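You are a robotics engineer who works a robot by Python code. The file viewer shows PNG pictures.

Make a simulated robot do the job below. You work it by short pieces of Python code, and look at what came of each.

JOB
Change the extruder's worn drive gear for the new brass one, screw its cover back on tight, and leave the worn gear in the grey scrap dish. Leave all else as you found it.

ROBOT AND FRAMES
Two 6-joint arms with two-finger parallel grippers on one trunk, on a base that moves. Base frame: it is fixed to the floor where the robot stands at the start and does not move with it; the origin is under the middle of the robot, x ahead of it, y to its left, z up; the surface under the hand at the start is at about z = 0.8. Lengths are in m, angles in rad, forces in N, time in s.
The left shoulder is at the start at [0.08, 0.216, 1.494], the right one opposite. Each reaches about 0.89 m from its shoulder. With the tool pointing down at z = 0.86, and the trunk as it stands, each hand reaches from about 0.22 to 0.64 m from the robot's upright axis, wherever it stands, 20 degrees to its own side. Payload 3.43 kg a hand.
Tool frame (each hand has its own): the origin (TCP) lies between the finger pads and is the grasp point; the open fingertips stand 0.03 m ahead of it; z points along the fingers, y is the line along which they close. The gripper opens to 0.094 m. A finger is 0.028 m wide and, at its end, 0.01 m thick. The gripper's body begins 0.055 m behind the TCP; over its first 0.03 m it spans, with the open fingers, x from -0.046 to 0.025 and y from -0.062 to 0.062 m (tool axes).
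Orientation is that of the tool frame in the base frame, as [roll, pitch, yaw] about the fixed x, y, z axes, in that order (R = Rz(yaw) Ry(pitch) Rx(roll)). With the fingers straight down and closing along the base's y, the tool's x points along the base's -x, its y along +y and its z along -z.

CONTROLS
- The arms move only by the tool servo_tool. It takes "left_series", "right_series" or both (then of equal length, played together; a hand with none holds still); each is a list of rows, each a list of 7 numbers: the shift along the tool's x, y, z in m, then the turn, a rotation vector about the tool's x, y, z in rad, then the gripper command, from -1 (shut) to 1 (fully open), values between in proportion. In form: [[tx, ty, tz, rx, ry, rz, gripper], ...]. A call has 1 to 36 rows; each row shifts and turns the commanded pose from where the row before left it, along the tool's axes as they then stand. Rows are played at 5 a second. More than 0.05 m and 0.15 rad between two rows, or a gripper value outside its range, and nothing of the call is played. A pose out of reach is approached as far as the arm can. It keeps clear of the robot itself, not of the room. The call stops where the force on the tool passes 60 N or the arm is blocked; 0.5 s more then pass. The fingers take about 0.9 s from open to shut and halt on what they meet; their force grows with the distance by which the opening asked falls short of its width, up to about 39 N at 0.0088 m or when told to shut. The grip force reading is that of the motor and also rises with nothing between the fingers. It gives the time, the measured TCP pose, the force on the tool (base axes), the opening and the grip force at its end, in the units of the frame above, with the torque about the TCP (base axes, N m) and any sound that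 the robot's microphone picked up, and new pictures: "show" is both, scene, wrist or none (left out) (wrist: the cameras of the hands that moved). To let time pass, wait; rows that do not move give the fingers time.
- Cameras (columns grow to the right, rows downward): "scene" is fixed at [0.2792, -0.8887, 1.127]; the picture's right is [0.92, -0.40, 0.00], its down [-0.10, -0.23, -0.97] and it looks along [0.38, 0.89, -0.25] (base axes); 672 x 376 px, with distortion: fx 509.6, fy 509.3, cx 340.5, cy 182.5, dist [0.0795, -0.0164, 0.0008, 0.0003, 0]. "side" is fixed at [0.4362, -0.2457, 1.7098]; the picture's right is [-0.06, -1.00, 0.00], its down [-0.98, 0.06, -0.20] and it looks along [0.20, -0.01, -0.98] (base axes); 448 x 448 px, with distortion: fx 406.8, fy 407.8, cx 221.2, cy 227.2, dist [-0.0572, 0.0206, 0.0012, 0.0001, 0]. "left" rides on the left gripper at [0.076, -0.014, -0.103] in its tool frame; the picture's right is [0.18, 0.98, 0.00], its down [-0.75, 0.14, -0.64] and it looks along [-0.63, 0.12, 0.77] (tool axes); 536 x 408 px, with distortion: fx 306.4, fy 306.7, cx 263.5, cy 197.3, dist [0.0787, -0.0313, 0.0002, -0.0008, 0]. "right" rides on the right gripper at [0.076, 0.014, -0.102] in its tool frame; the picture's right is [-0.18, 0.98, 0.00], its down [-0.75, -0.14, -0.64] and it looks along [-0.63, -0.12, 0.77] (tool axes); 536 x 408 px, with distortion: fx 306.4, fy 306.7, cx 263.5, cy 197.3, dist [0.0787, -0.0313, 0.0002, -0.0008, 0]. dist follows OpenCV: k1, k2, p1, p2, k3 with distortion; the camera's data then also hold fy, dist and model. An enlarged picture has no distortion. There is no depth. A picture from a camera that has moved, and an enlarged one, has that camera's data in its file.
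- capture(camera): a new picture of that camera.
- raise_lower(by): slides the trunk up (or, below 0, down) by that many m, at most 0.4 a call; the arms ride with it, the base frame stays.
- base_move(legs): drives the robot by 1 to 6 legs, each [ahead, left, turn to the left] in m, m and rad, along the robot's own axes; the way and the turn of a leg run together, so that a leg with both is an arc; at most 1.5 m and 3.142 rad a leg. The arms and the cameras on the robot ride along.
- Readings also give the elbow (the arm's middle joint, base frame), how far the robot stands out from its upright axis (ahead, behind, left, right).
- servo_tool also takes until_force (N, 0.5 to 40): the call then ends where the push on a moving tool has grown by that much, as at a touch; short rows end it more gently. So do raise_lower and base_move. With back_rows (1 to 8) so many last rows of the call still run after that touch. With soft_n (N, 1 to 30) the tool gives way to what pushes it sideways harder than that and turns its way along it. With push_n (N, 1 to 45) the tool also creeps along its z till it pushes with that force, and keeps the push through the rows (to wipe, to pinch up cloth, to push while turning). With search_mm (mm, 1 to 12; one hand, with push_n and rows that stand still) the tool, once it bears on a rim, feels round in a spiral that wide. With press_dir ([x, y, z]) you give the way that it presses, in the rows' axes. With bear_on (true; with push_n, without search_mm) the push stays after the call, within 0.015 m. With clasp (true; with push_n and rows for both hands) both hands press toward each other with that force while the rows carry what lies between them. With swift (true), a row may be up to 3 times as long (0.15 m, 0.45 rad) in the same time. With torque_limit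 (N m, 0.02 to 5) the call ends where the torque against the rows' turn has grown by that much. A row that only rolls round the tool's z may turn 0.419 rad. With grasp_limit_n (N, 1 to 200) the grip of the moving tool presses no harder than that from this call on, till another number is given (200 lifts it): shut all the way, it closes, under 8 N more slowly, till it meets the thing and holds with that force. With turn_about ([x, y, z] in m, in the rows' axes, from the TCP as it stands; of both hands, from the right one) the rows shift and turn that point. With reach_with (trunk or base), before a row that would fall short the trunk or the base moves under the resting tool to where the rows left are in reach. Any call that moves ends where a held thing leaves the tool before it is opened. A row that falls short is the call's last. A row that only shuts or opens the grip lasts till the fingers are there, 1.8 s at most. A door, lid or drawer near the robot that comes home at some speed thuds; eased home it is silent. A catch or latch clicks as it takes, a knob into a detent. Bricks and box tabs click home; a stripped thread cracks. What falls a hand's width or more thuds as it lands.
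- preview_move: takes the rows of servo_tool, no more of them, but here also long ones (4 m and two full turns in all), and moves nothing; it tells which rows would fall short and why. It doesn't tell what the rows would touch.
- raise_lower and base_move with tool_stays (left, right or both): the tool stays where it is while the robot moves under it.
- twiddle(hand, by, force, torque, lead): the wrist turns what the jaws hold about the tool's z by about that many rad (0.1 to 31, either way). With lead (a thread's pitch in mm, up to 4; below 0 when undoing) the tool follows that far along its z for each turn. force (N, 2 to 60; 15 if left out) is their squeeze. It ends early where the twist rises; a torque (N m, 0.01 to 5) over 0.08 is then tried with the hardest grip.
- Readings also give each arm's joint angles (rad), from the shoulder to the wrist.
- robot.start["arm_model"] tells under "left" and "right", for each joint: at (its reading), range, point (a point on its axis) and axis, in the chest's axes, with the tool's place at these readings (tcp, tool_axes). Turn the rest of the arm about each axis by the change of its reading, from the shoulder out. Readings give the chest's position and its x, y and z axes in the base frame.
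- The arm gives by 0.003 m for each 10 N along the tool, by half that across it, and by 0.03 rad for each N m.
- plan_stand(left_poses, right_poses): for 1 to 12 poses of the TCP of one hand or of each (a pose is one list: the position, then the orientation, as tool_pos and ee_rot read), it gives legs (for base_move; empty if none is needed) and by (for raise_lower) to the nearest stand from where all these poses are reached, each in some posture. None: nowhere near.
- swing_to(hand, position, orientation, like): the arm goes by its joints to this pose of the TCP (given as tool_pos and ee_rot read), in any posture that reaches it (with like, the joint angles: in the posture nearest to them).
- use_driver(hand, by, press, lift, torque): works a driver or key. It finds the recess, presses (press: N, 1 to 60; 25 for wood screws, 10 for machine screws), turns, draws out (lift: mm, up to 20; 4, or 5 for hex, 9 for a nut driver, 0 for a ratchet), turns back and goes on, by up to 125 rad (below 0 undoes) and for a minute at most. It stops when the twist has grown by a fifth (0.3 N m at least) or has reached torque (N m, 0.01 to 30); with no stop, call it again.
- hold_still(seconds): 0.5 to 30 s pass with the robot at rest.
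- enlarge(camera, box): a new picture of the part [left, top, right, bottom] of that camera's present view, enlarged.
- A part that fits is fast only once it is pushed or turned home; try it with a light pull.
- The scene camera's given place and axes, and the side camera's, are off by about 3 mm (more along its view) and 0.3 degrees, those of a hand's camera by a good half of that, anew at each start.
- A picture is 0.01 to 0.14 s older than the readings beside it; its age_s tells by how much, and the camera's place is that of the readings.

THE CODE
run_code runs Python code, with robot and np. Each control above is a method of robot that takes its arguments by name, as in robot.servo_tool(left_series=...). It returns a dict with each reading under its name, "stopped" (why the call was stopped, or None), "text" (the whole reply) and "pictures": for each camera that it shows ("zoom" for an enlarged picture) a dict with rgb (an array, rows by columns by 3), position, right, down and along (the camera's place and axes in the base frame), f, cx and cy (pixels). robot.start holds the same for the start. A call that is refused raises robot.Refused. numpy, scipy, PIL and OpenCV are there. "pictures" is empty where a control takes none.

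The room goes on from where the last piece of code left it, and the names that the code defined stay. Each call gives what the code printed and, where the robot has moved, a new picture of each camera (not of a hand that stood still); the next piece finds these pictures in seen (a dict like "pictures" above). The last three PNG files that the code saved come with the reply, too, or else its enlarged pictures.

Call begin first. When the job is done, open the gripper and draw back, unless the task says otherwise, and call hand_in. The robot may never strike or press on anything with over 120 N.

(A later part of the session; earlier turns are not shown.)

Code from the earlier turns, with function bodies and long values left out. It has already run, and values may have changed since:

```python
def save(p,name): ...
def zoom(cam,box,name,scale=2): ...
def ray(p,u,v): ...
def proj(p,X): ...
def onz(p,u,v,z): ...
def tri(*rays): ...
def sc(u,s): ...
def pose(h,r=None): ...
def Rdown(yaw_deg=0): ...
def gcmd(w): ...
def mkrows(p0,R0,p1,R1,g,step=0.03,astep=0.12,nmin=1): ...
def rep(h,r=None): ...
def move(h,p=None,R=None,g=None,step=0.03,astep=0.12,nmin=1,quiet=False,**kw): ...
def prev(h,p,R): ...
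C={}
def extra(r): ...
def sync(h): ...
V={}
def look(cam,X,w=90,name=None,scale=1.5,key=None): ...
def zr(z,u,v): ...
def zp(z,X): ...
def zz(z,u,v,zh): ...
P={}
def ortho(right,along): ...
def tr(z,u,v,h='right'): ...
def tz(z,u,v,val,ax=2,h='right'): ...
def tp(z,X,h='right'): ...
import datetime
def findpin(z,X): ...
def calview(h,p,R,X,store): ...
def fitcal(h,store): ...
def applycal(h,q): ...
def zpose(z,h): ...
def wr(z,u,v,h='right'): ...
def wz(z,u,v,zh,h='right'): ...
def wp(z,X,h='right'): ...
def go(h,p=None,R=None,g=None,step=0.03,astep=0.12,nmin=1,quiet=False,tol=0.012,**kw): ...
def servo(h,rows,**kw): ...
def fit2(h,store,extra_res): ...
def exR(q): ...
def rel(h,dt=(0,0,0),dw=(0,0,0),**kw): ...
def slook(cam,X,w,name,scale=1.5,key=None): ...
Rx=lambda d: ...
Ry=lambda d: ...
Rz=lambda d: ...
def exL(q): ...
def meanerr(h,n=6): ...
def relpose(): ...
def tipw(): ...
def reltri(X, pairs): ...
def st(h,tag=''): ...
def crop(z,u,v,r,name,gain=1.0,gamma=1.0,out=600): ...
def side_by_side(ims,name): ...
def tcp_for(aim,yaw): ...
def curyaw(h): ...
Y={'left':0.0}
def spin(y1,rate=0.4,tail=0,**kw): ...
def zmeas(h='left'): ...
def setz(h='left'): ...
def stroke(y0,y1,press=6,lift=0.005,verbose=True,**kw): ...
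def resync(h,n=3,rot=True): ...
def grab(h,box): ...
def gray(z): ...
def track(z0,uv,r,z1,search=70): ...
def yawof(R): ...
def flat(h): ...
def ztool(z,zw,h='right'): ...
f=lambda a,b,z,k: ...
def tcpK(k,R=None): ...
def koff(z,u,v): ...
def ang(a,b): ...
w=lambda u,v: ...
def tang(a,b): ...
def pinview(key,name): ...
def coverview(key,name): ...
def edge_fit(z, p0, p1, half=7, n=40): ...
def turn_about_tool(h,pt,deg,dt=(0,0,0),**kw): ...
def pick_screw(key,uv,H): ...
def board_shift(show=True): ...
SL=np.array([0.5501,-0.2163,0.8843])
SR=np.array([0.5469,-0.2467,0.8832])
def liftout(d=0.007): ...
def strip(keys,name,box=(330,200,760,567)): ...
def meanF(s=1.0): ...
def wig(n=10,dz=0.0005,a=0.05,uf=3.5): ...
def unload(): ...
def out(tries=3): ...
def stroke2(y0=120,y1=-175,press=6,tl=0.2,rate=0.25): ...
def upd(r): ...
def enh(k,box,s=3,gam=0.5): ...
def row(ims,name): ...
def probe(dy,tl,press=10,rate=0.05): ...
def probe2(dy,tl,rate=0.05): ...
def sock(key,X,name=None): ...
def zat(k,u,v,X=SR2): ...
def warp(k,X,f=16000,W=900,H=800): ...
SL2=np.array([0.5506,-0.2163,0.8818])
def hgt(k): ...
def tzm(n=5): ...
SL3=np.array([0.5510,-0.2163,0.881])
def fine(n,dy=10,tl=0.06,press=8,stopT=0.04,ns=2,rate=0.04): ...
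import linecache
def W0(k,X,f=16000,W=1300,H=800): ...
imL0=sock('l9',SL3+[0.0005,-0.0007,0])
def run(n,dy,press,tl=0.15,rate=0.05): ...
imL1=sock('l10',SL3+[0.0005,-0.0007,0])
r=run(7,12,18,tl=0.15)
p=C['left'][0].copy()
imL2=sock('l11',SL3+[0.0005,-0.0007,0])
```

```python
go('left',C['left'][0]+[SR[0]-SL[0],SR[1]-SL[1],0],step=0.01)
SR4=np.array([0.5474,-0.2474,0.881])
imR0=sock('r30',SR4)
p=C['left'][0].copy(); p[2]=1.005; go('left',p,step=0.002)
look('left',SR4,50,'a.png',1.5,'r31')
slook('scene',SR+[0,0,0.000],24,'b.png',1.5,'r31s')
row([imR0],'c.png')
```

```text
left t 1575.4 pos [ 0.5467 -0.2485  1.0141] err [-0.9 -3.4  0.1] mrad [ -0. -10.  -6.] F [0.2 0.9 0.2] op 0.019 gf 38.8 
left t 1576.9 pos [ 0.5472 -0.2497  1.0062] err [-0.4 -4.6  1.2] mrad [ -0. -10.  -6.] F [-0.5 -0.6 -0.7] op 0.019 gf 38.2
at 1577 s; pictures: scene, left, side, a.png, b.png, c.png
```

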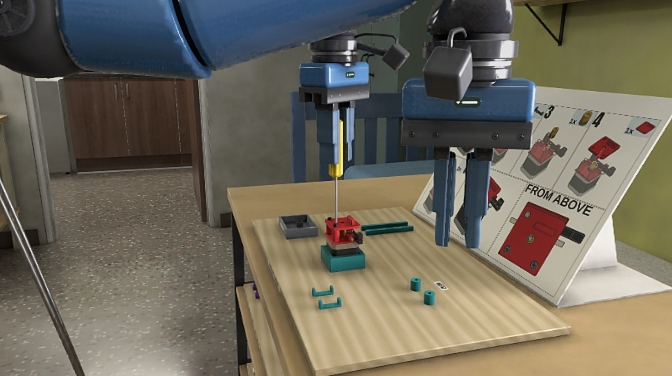

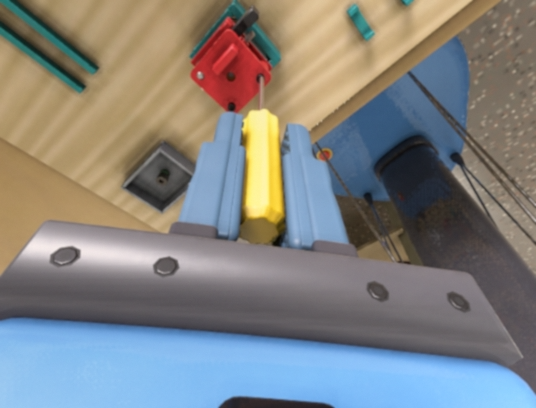

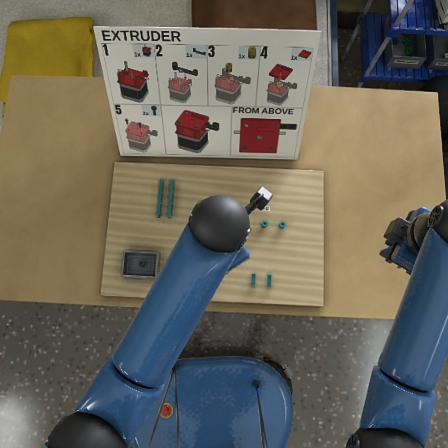

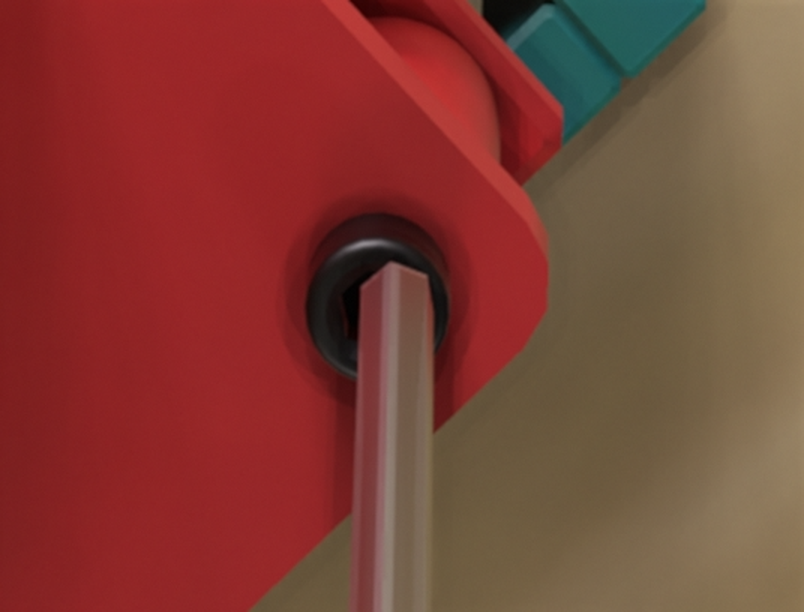

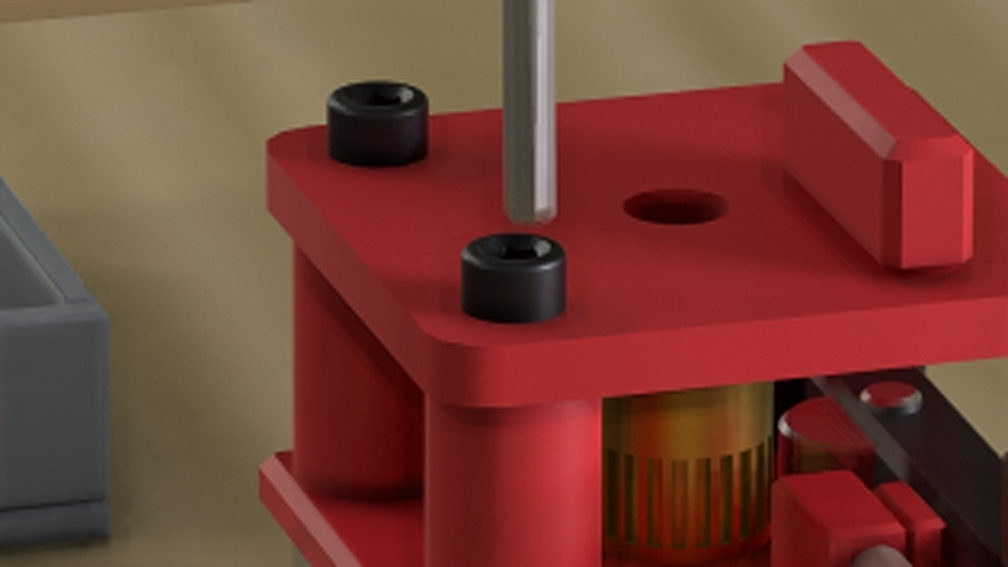

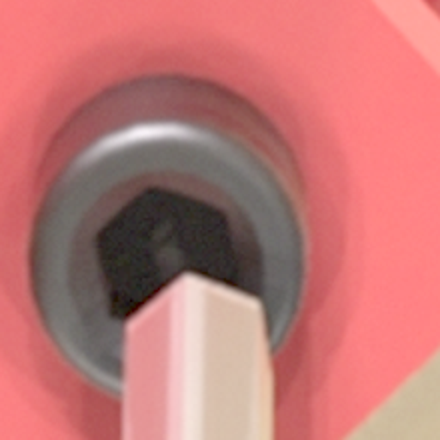

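```python
off,res=reltri(SR4,[(wr('r31',379,309,'left'),wr('r31',395,288,'left')),(zr('r31s',514,249),zr('r31s',529,219))])
print(off*1000,res)
rel('left',dw=[-0.9*off[0],-0.9*off[1],0],nmin=3)
look('left',SR4,50,'a.png',1.5,'r32')
slook('scene',SR+[0,0,0.000],24,'b.png',1.5,'r32s')
```

```text
[ 0.4096 -1.7452  2.3963] [0.0001 0.0001]
left t 1577.9 pos [ 0.5471 -0.2474  1.0061] err [-0.1 -3.9  1.1] mrad [ 0. -9. -6.] F [-0.2 -0.8 -1.3] op 0.019 gf 39.0
at 1578 s; pictures: scene, side, a.png, b.png
```

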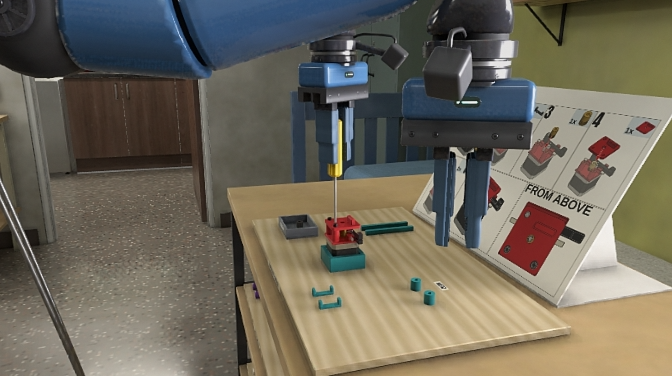

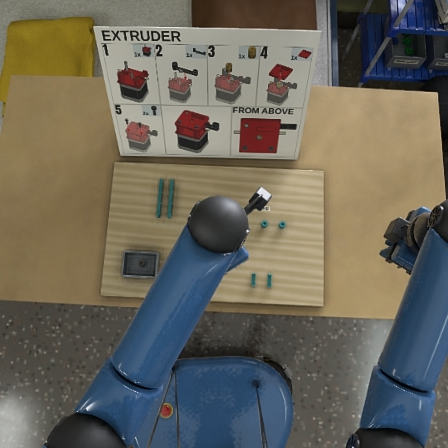

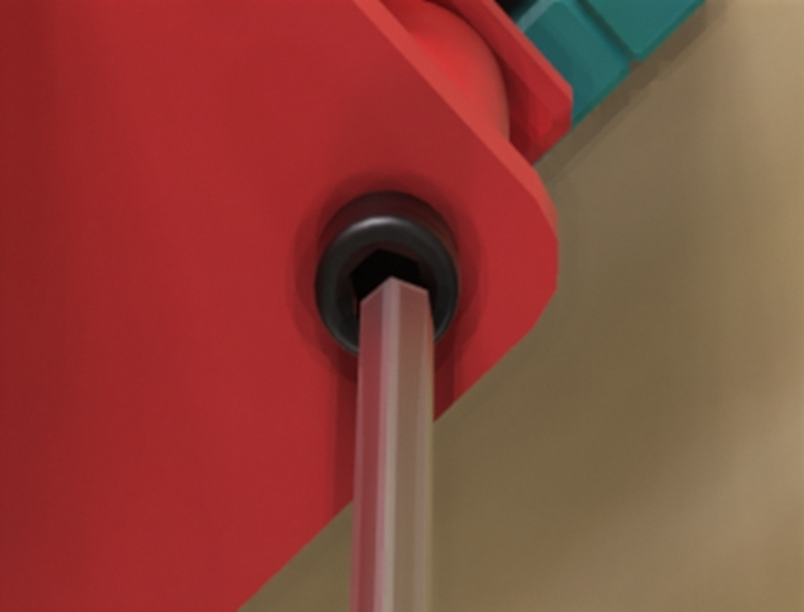

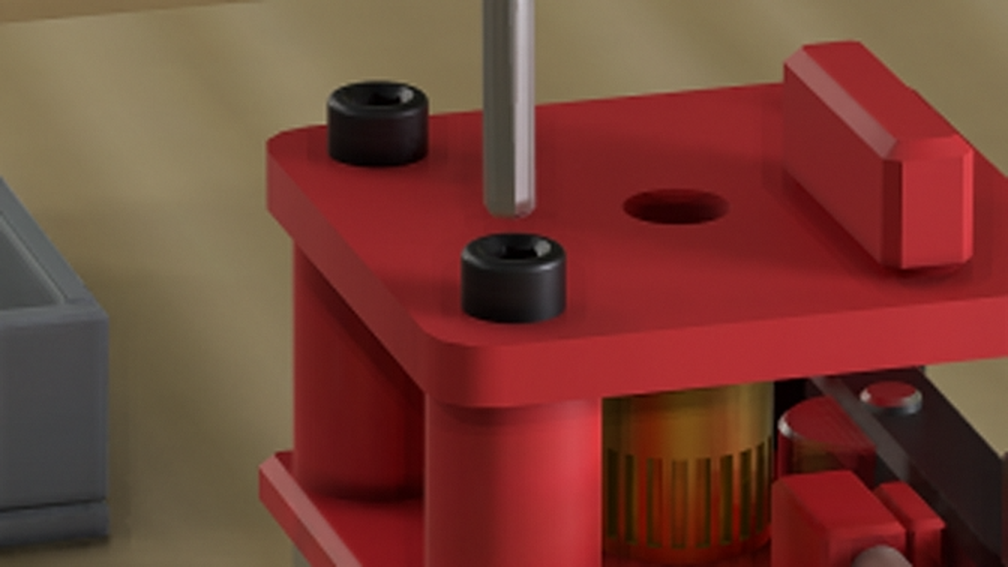

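```python
rel('left',dw=[0.0002,0.0001,0],quiet=True)
r=servo('left',[[0,0,0.0007,0,0,0,-1]]*16,until_force=3); print('touch',zmeas(),r['left_wrist_force']); setz()
r=servo('left',[[0,0,0,0,0,0,-1]]*4,push_n=10); r=servo('left',[[0,0,0,0,0,0,-1]]*5,push_n=18); setz(); print(r['left_wrist_force'],r['left_torque'])
r=run(5,12,18,tl=0.15)
for i in range(4):
    rr=upd(robot.hold_still(seconds=0.5))
    if rr['left_wrist_force'][2]<7: break
    servo('left',[[0,0,-0.0007,0,0,0,-1]]*2)
unload(); ok=out(5); print(ok)
slook('scene',SR+[0,0,0.000],24,'b.png',1.5,'r33s')
if ok:
    p=C['left'][0].copy(); p[2]=1.016; go('left',p,quiet=True)
    spin(120,rate=0.4)
    row([imR0,sock('r33',SR4)],'a.png')
```

```text
touch 1.0003 [-0.6, 0.6, 1.2]
[-1.5, 2.1, 17.9] [0.2, 0.17, 0.0]
yaw 60 press 18 Tz [0.03, -0.03, 0.05, 0.03, 0.05] mean 0.026 F [-2.3, 1.5, 19.3] Txy [0.14, 0.18] drop [0.639 1.135]
  unloaded F [-0.5, -0.7, 3.2] T [-0.01, -0.02, 0.04] z 1.0
1.007 [0.5, 0.7, -0.7] [0.02, 0.0, 0.0] {'left': np.float64(59.67886302252712)} 
True
at 1605 s; pictures: scene, left, side, b.png, a.png
```

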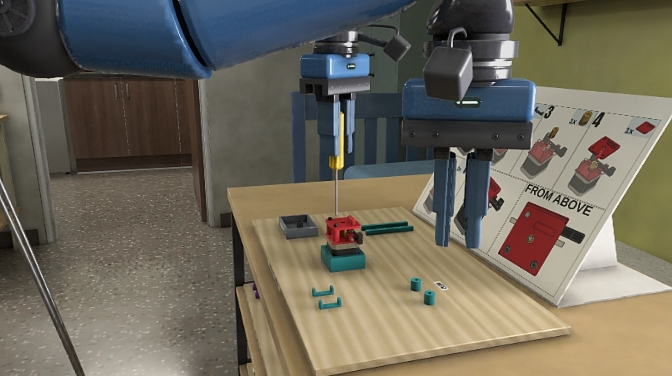

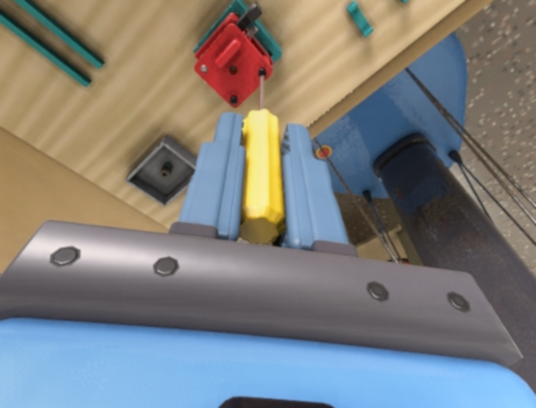

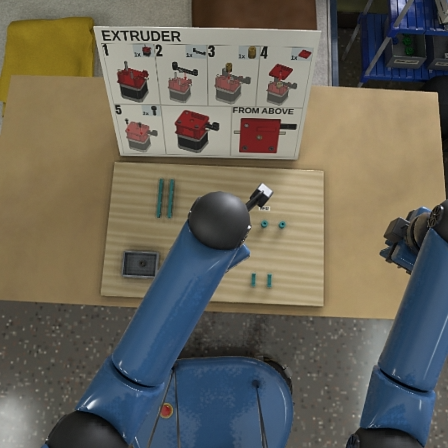

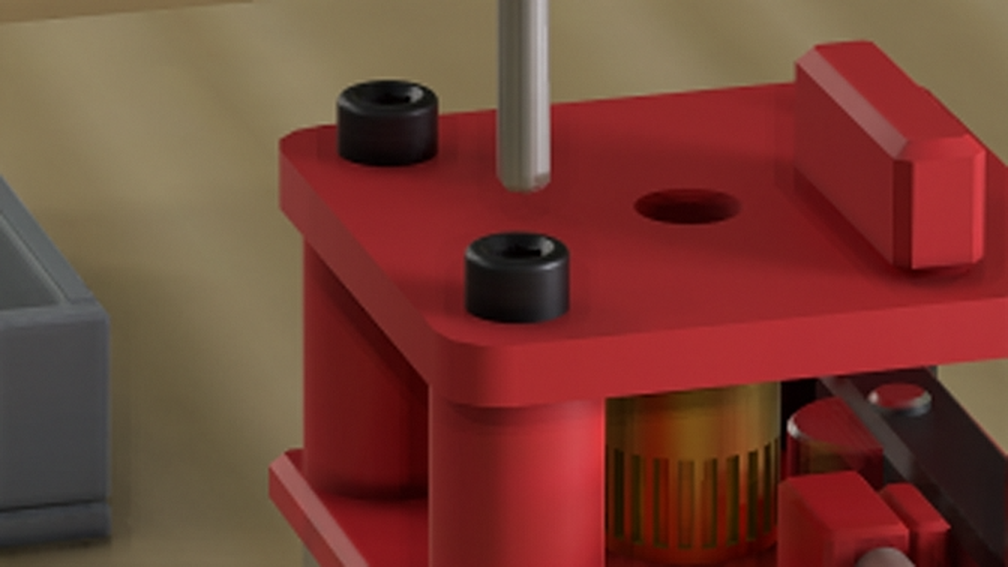

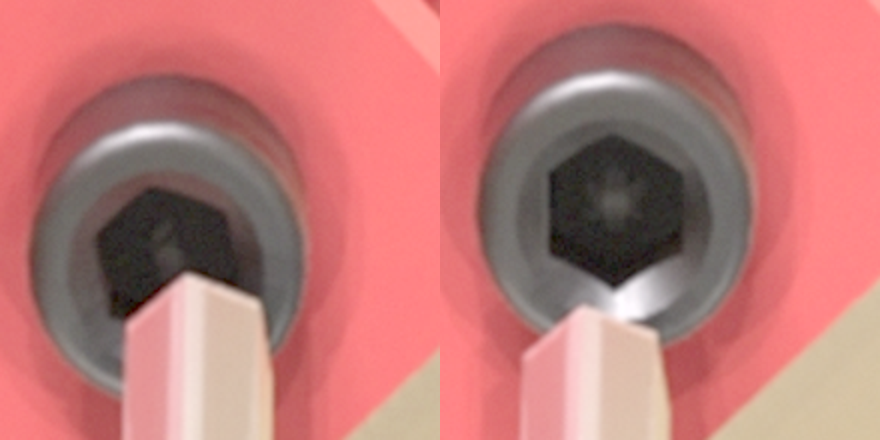

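```python
print(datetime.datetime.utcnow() if hasattr(datetime,'datetime') else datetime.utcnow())
p=C['left'][0].copy(); p[2]=1.03; go('left',p,quiet=True)
spin(0)
go('left',[0.55,-0.10,1.035],Rdown(0))
go('left',[0.56,0.13,1.035],Rdown(0))
prev('right',[0.5474,-0.2474,0.906],Rdown(67))
prev('right',[0.551,-0.2168,0.906],Rdown(30))
go('right',[0.54,-0.40,0.98],Rdown(67),g=gcmd(0.013))
go('right',[0.5474,-0.2474,0.95],Rdown(67))
look('right',SR4,90,'a.png',1.5,'g1')
```

```text
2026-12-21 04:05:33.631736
left t 1608.4 pos [ 0.5494 -0.1043  1.0381] err [-0.6 -4.3  3.1] mrad [ -1. -10.   6.] F [-0.3  0.5 -0.6] op 0.019 gf 38.7 
left t 1610.5 pos [0.5595 0.126  1.0365] err [-0.5 -4.   1.5] mrad [  2. -10.   6.] F [ 0.6 -0.5 -1. ] op 0.019 gf 38.9 
every row is in reach
every row is in reach
right t 1612.3 pos [ 0.5374 -0.4025  0.9808] err [-2.6 -2.5  0.8] mrad [ 5. -8. -3.] F [ 0.9 -0.7 -0.9] op 0.013 gf 0.0 
right t 1614.0 pos [ 0.5447 -0.247   0.9502] err [-2.7  0.4  0.2] mrad [ 7. -9. -3.] F [-0.4  0.4  0.7] op 0.013 gf 0.0
at 1614 s; pictures: scene, right, left, side, a.png
```

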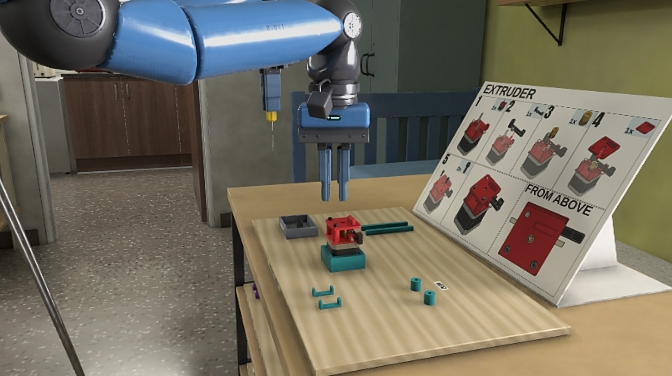

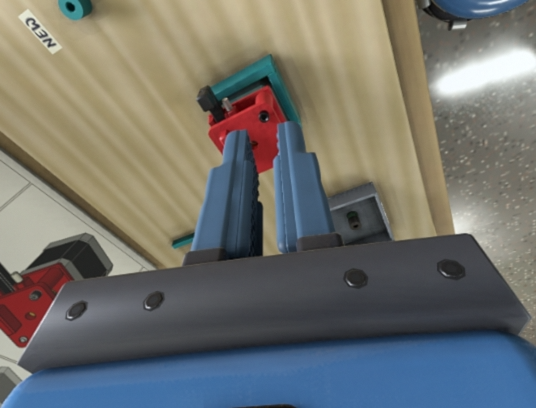

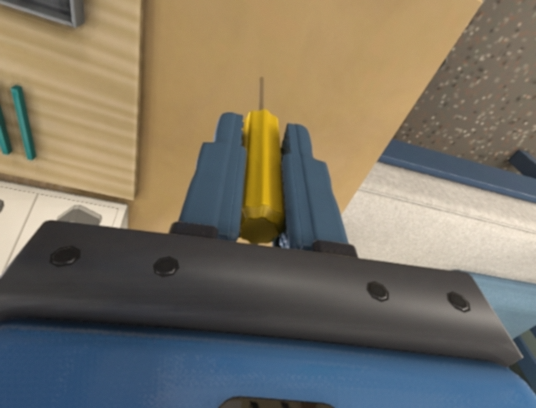

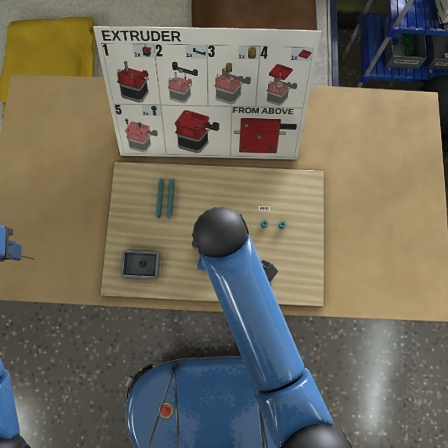

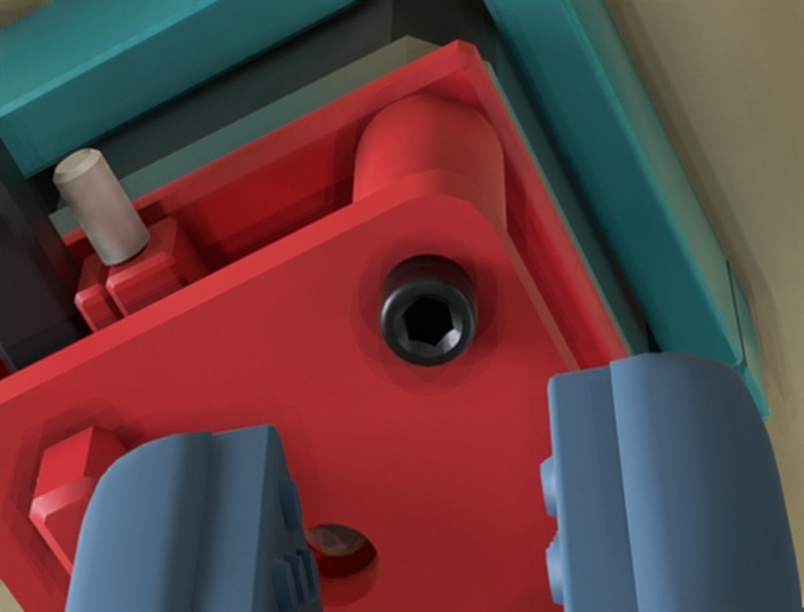

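```python
print(wz('g1',428,322,0.881))
resync('right',2)
Hh=wz('g1',428,322,0.881)
go('right',[Hh[0],Hh[1],0.93],Rdown(67),step=0.005)
go('right',[Hh[0],Hh[1],0.916],Rdown(67),step=0.002,until_force=3)
look('right',Hh,70,'a.png',1.5,'g2')
slook('scene',SR+[0,0,0.000],24,'b.png',1.5,'g2s')
```

```text
[ 0.547  -0.2477  0.881 ]
resync [-2.65 -1.05  0.5 ] [ 6.0873 -8.6731 -2.8031]
right t 1615.4 pos [ 0.5475 -0.2465  0.9295] err [ 0.5  1.2 -0.5] mrad [-1. -1.  1.] F [1.1 0.1 0.4] op 0.013 gf 0.0 
right t 1617.3 pos [ 0.5474 -0.2477  0.9152] err [ 0.4 -0.  -0.8] mrad [-5.  3.  3.] F [-0.5  0.3  0.8] op 0.013 gf 0.1 
at 1617 s; pictures: scene, right, side, a.png, b.png
```

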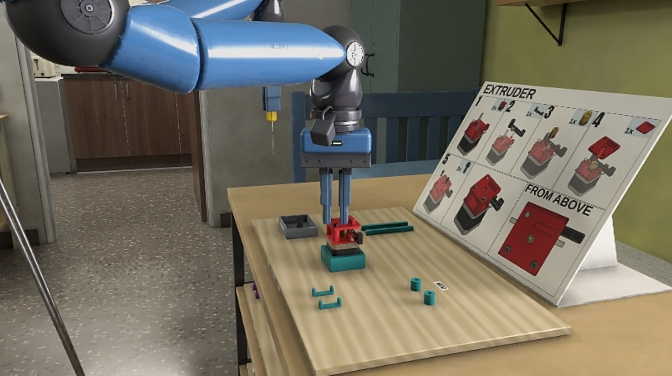

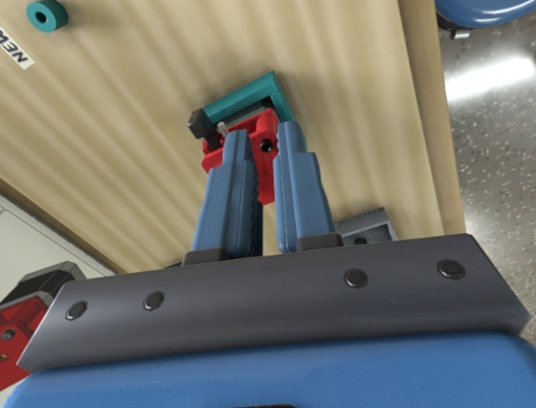

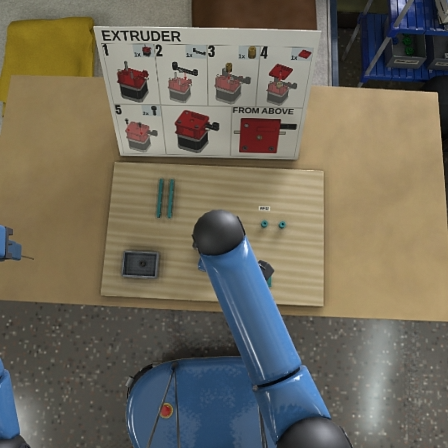

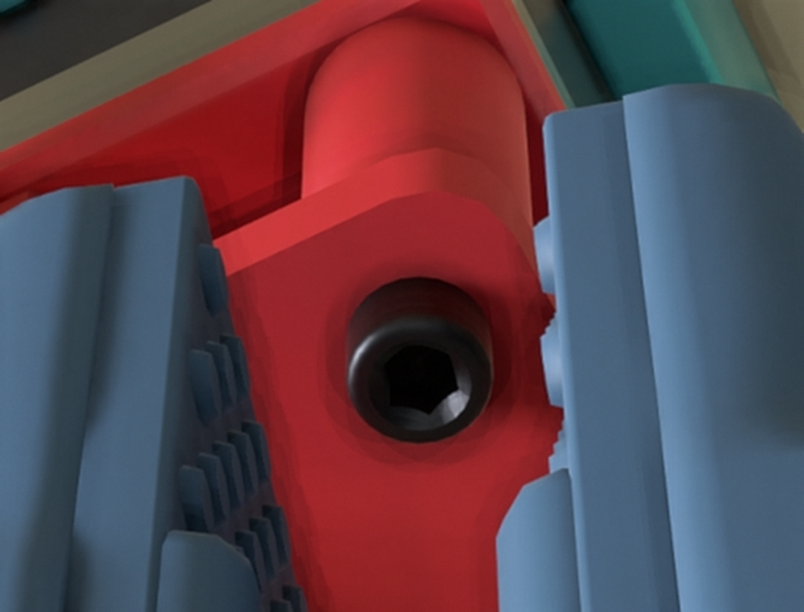

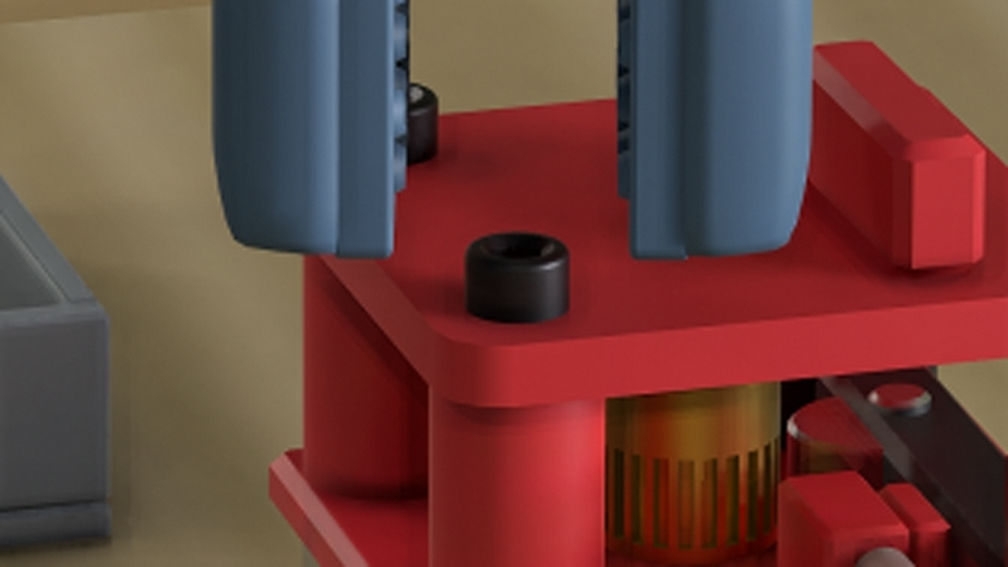

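```python
z=V['g2'];o=tz(z,421,379,ztool(z,0.881,'right'));print(o*1000)
rel('right',dt=[o[0],-0.0002,0],g=gcmd(0.0102),nmin=4)
rel('right',dw=[0,0,-0.011],step=0.0006,until_force=2)
rel('right',dw=[0,0,0.0003],nmin=2)
look('right',Hh,70,'a.png',1.5,'g3')
slook('scene',SR+[0,0,0.000],24,'b.png',1.5,'g3s')
```

```text
[ 0.0859 -0.0878 33.9504]
right t 1618.3 pos [ 0.5473 -0.248   0.9152] err [ 0.2 -0.2 -0.8] mrad [-5.  3.  3.] F [-0.6 -0.8  0.2] op 0.0102 gf 0.1 
right t 1621.8 pos [ 0.5464 -0.2484  0.9073] err [-0.7 -0.6  2.3] mrad [-5.  3.  3.] F [-0.3 -0.4  1.3] op 0.0102 gf 0.1 stopped in row 15 (right hand): the force on the tool changed by as much as was asked; the commanded pose now lies on the row's line, as far along as the tool got
right t 1622.4 pos [ 0.5482 -0.2464  0.9089] err [1.1 1.4 1.3] mrad [-5.  3.  3.] F [ 0.2 -0.4  0.2] op 0.0102 gf 0.0
at 1622 s; pictures: scene, right, side, a.png, b.png
```

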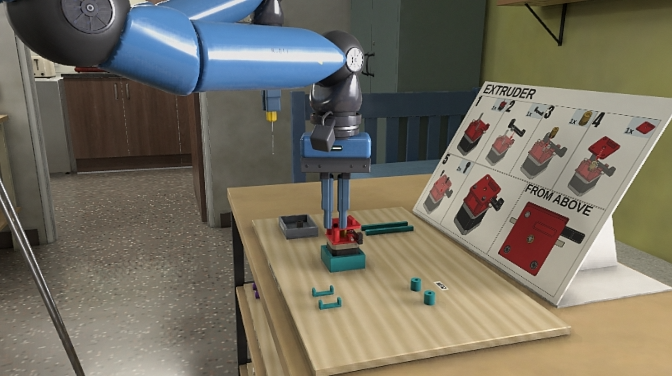

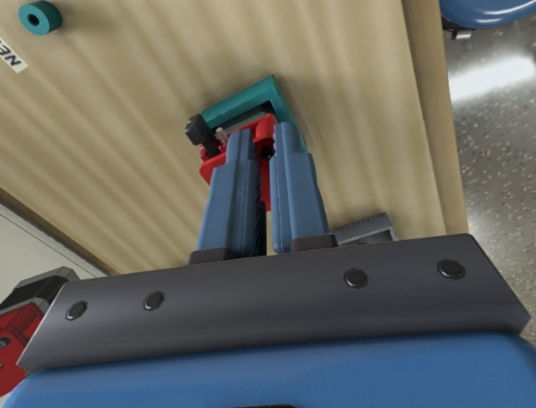

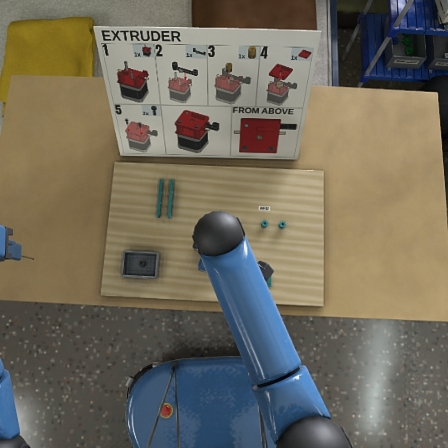

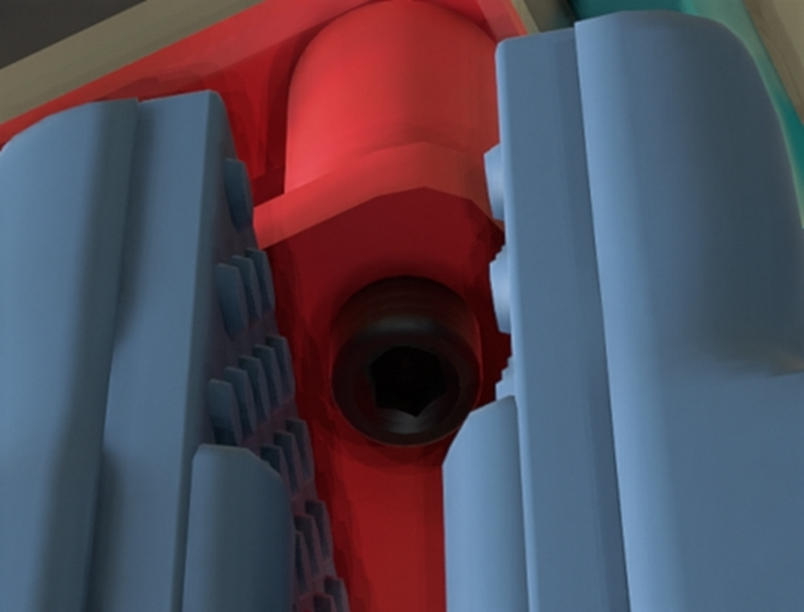

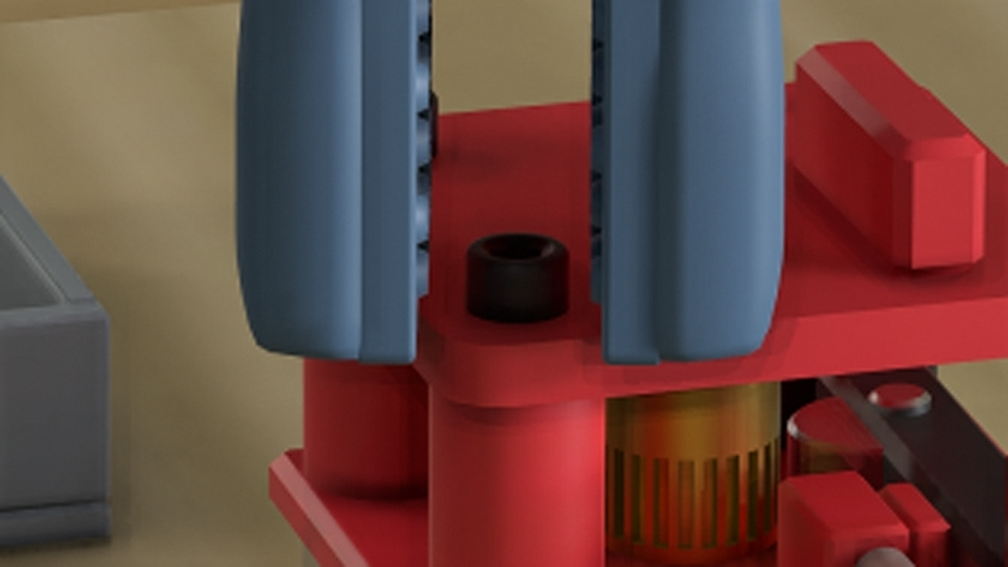

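```python
rel('right',dt=[0,-0.0004,0],nmin=2,quiet=True)
go('right',g=-1,nmin=8,grasp_limit_n=12)
go('right',g=-1,nmin=4,grasp_limit_n=30)
def rt(n=4):
    a=[]
    for i in range(n):
        r=upd(robot.hold_still(seconds=0.5)); a.append(list(r['right_torque'])+list(r['right_wrist_force']))
    return np.mean(a,0)
print('base',rt().round(3))
look('right',Hh,70,'a.png',1.5,'g4')
def fturn(n,d=2.0,tl=0.06,stopT=0.055):
    for i in range(n):
        p,R=C['right']; a=np.radians(d)
        r=servo('right',[[0,0,0,0,0,a/2,-1]]*2,torque_limit=tl)
        if r['stopped']: C['right']=[p,Rdown(yawof(pose('right')[1]))]
        else: C['right']=[p,R@Rz(d)]
        m=rt(2)
        print('yaw %.1f'%yawof(pose('right')[1]),'first',r['right_torque'][2],'then',m[2].round(3),'F',m[3:].round(1),'op',r['right_opening'],r['stopped'])
        if r['stopped'] or (r['right_torque'][2]+2*m[2])/3>stopT: break
fturn(8)
look('right',Hh,70,'b.png',1.5,'g5')
slook('scene',SR+[0,0,0.000],24,'c.png',1.5,'g5s')
```

```text
right t 1625.6 pos [ 0.5471 -0.2472  0.9083] err [-0.4  0.8  0.7] mrad [-6.  1.  3.] F [ 2.2 -2.3  0.4] op 0.0056 gf 13.0 
right t 1626.5 pos [ 0.547  -0.2471  0.9084] err [-0.5  0.9  0.8] mrad [-8. -1.  3.] F [ 1.8 -1.3  1. ] op 0.0054 gf 38.8 
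base [-0.042 -0.078  0.02   1.975 -1.05   1.725]
yaw 65.4 first 0.1 then 0.04 F [ 1.6 -1.9  1.2] op 0.005 None
at 1630 s; pictures: scene, right, side, a.png, b.png, c.png
```

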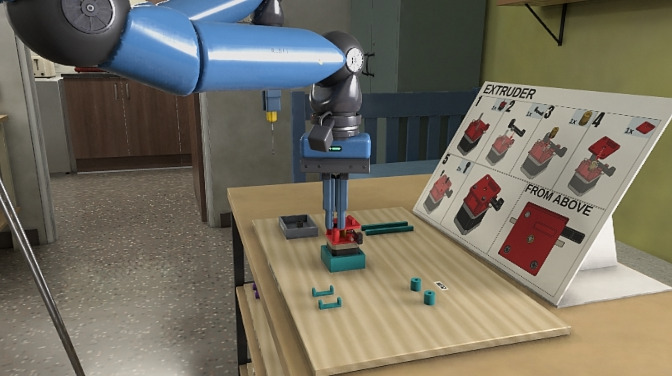

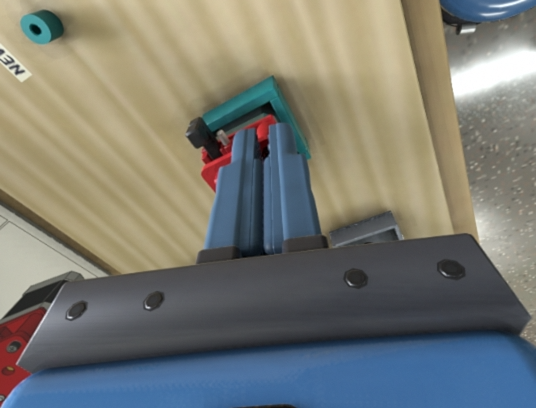

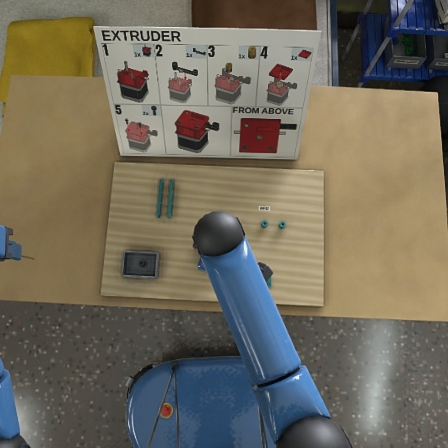

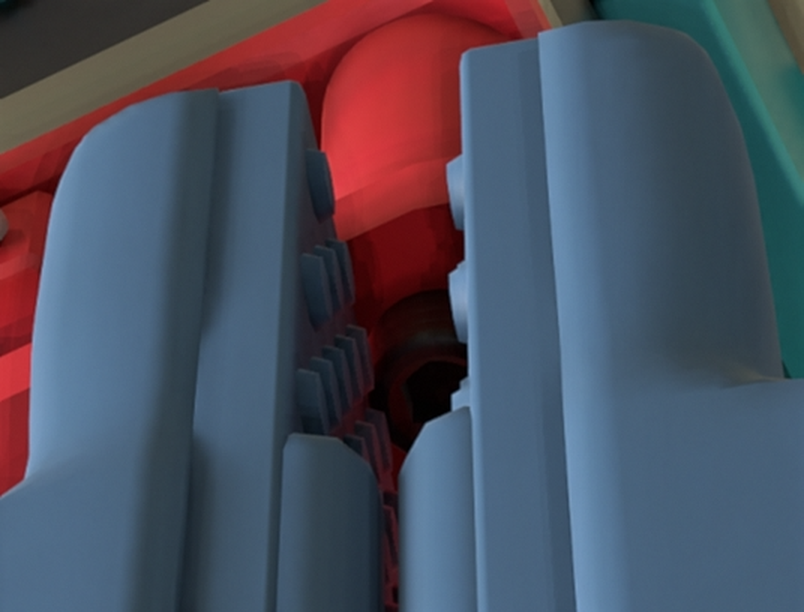

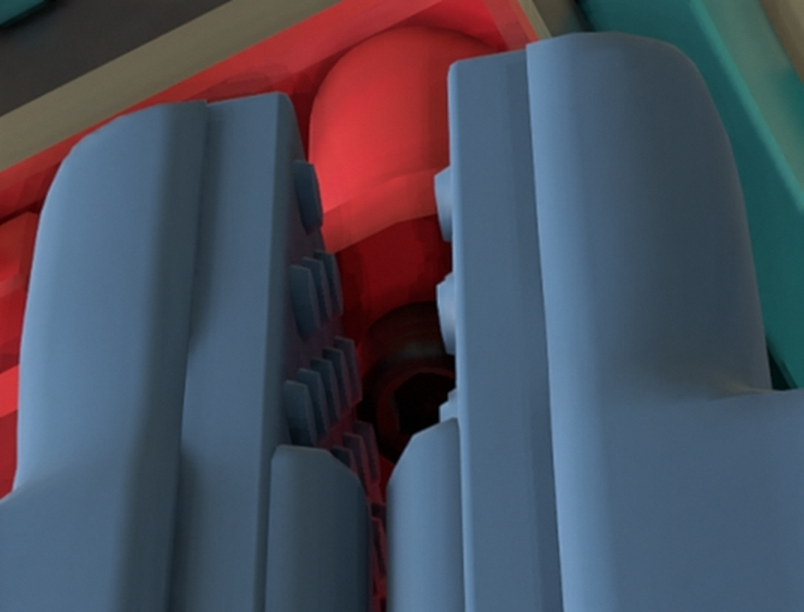

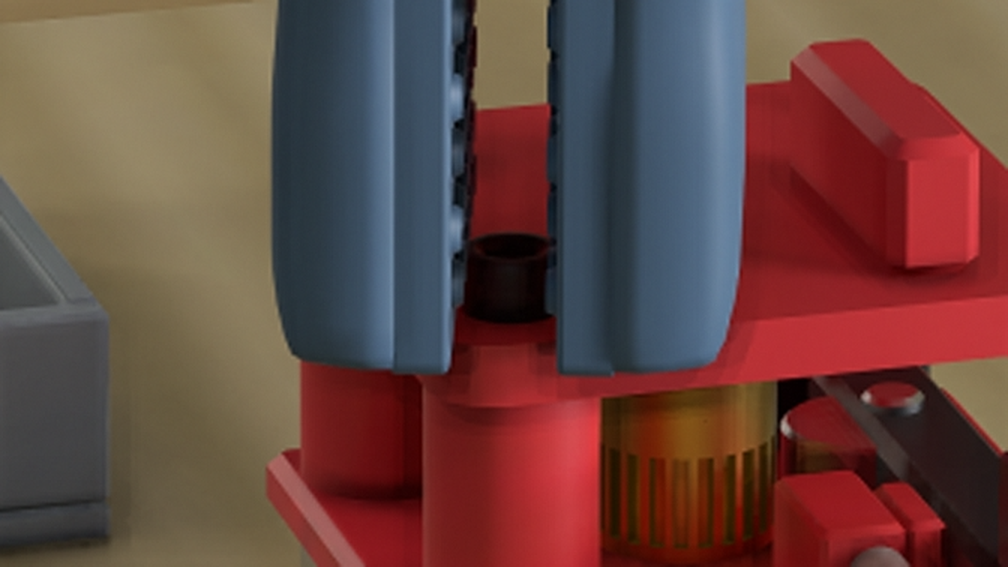

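```python
fturn(4,d=2.0,tl=0.07,stopT=0.075)
look('right',Hh,70,'b.png',1.5,'g6')
print(pose('right')[0])
```

```text
yaw 64.5 first -0.04 then 0.02 F [-0.6 -0.1 -0.3] op 0.005 stopped in row 2 (right hand): the torque grew by the amount asked; the commanded pose is now the measured one
[ 0.5481 -0.2474  0.9087]
at 1632 s; pictures: scene, side, b.png
```

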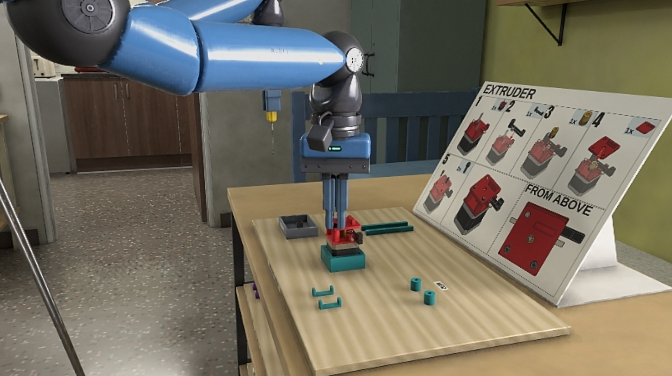

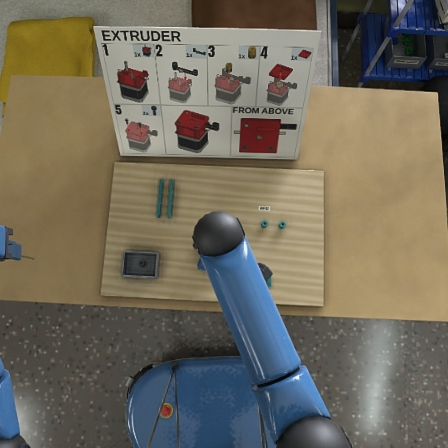

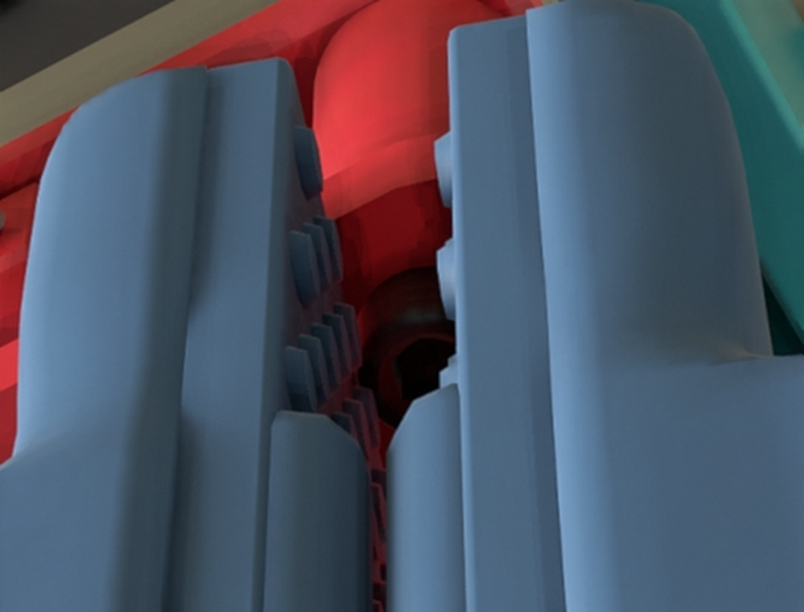

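```python
pm,Rm=pose('right'); C['right']=[pm-np.array([0,0,0.0003]),Rm]
go('right',g=gcmd(0.0115),nmin=5)
rel('right',dw=[0,0,0.014],step=0.002,until_force=4)
look('right',Hh,70,'a.png',1.5,'g7')
rel('right',dw=[0,0,0.008],quiet=True)
HLs=Hh+[0.0040,0.0306,0]
go('right',[HLs[0],HLs[1],0.93],Rdown(67),g=gcmd(0.013),step=0.01)
go('right',[HLs[0],HLs[1],0.916],Rdown(67),step=0.002,until_force=3)
look('right',HLs,70,'b.png',1.5,'g8')
slook('scene',SL2,40,'c.png',1.5,'g8s')
```

```text
right t 1633.6 pos [ 0.5476 -0.2476  0.9088] err [-0.5 -0.2  0.4] mrad [ 2. -1.  0.] F [-0.6 -0.2  0. ] op 0.011 gf 0.1 
right t 1635.5 pos [ 0.5464 -0.2474  0.9198] err [-1.7  0.  -2.6] mrad [0. 0. 0.] F [-0.4 -0.7  0.2] op 0.011 gf 0.1 
right t 1637.5 pos [ 0.5506 -0.2176  0.9287] err [-0.4 -0.5 -1.3] mrad [-2.  1. -2.] F [-0.5  0.2 -0.3] op 0.0133 gf 0.2 
right t 1639.4 pos [ 0.5505 -0.2175  0.9151] err [-0.5 -0.4 -0.9] mrad [-2.  0. -4.] F [ 0.3 -0.8 -0.2] op 0.0133 gf 0.0
at 1639 s; pictures: scene, right, side, a.png, b.png, c.png
```

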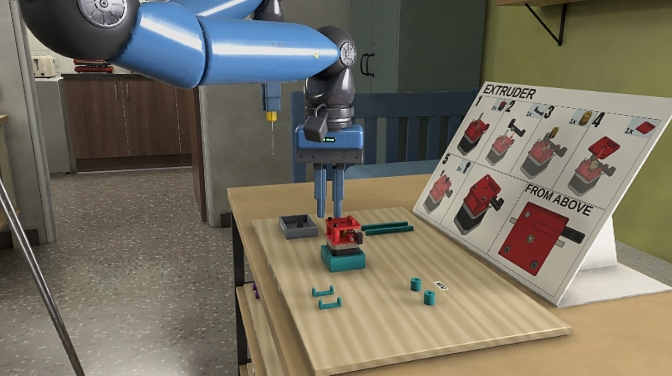

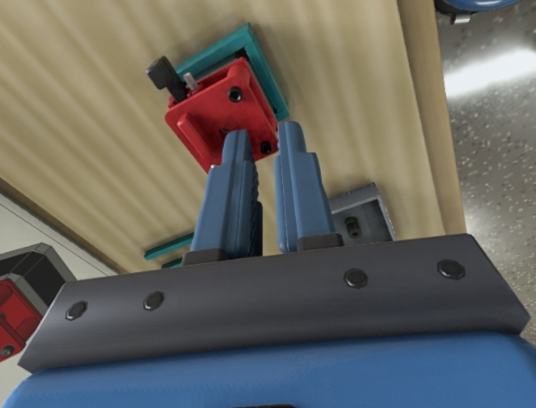

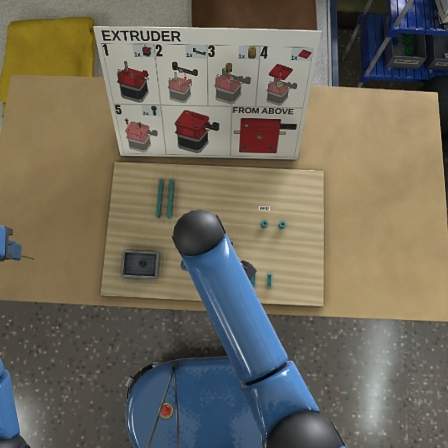

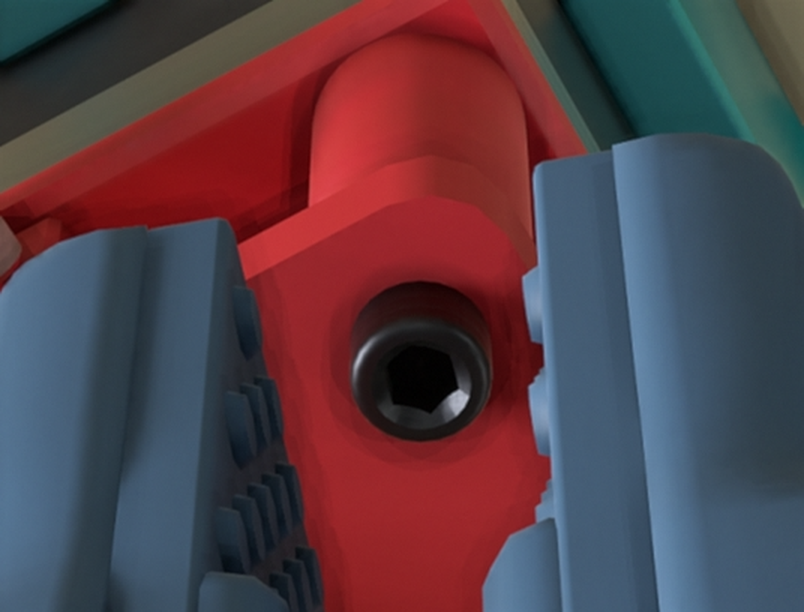

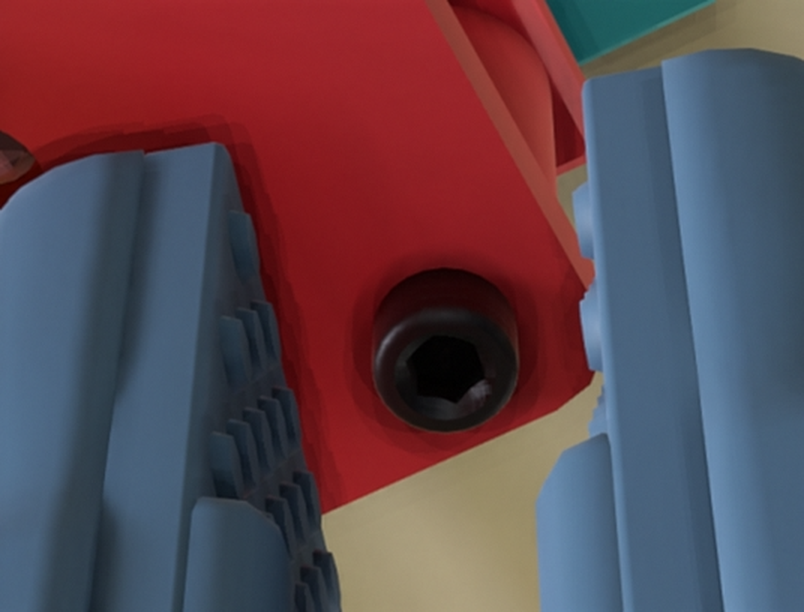

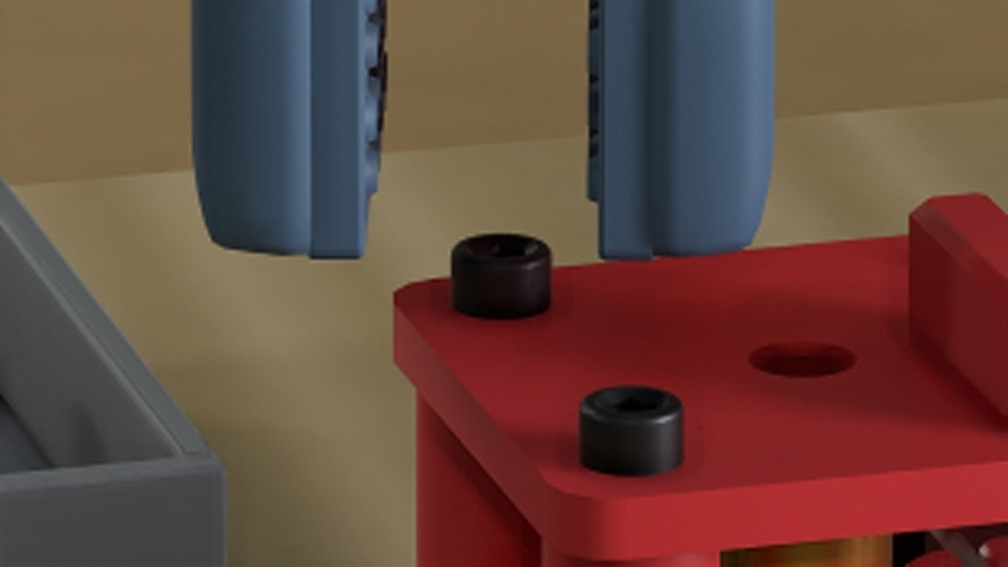

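```python
z=V['g8'];o=tz(z,446,370,ztool(z,0.881,'right'));print(o*1000)
rel('right',dt=[o[0],-0.0012,0],g=gcmd(0.0102),nmin=4)
rel('right',dw=[0,0,-0.011],step=0.0006,until_force=2)
rel('right',dw=[0,0,0.0005],nmin=2)
look('right',HLs,70,'a.png',1.5,'g9')
slook('scene',SL2,40,'b.png',1.5,'g9s')
```

```text
[-0.9509 -0.6912 33.7141]
right t 1640.6 pos [ 0.55   -0.2165  0.9153] err [-2.5  0.1 -0.7] mrad [-2.  0. -4.] F [-0.1 -0.3 -0.4] op 0.0102 gf 0.0 
right t 1644.0 pos [ 0.5508 -0.217   0.9067] err [-1.7 -0.4  1.7] mrad [-2.  0. -4.] F [-1.3 -0.5  0.2] op 0.0104 gf 0.2 stopped in row 14 (right hand): the force on the tool changed by as much as was asked; the commanded pose now lies on the row's line, as far along as the tool got
right t 1644.5 pos [ 0.5514 -0.2153  0.9086] err [-1.1  1.3  1.4] mrad [-2.  0. -4.] F [-0.2  0.   0.2] op 0.0104 gf 0.1
at 1645 s; pictures: scene, right, side, a.png, b.png
```

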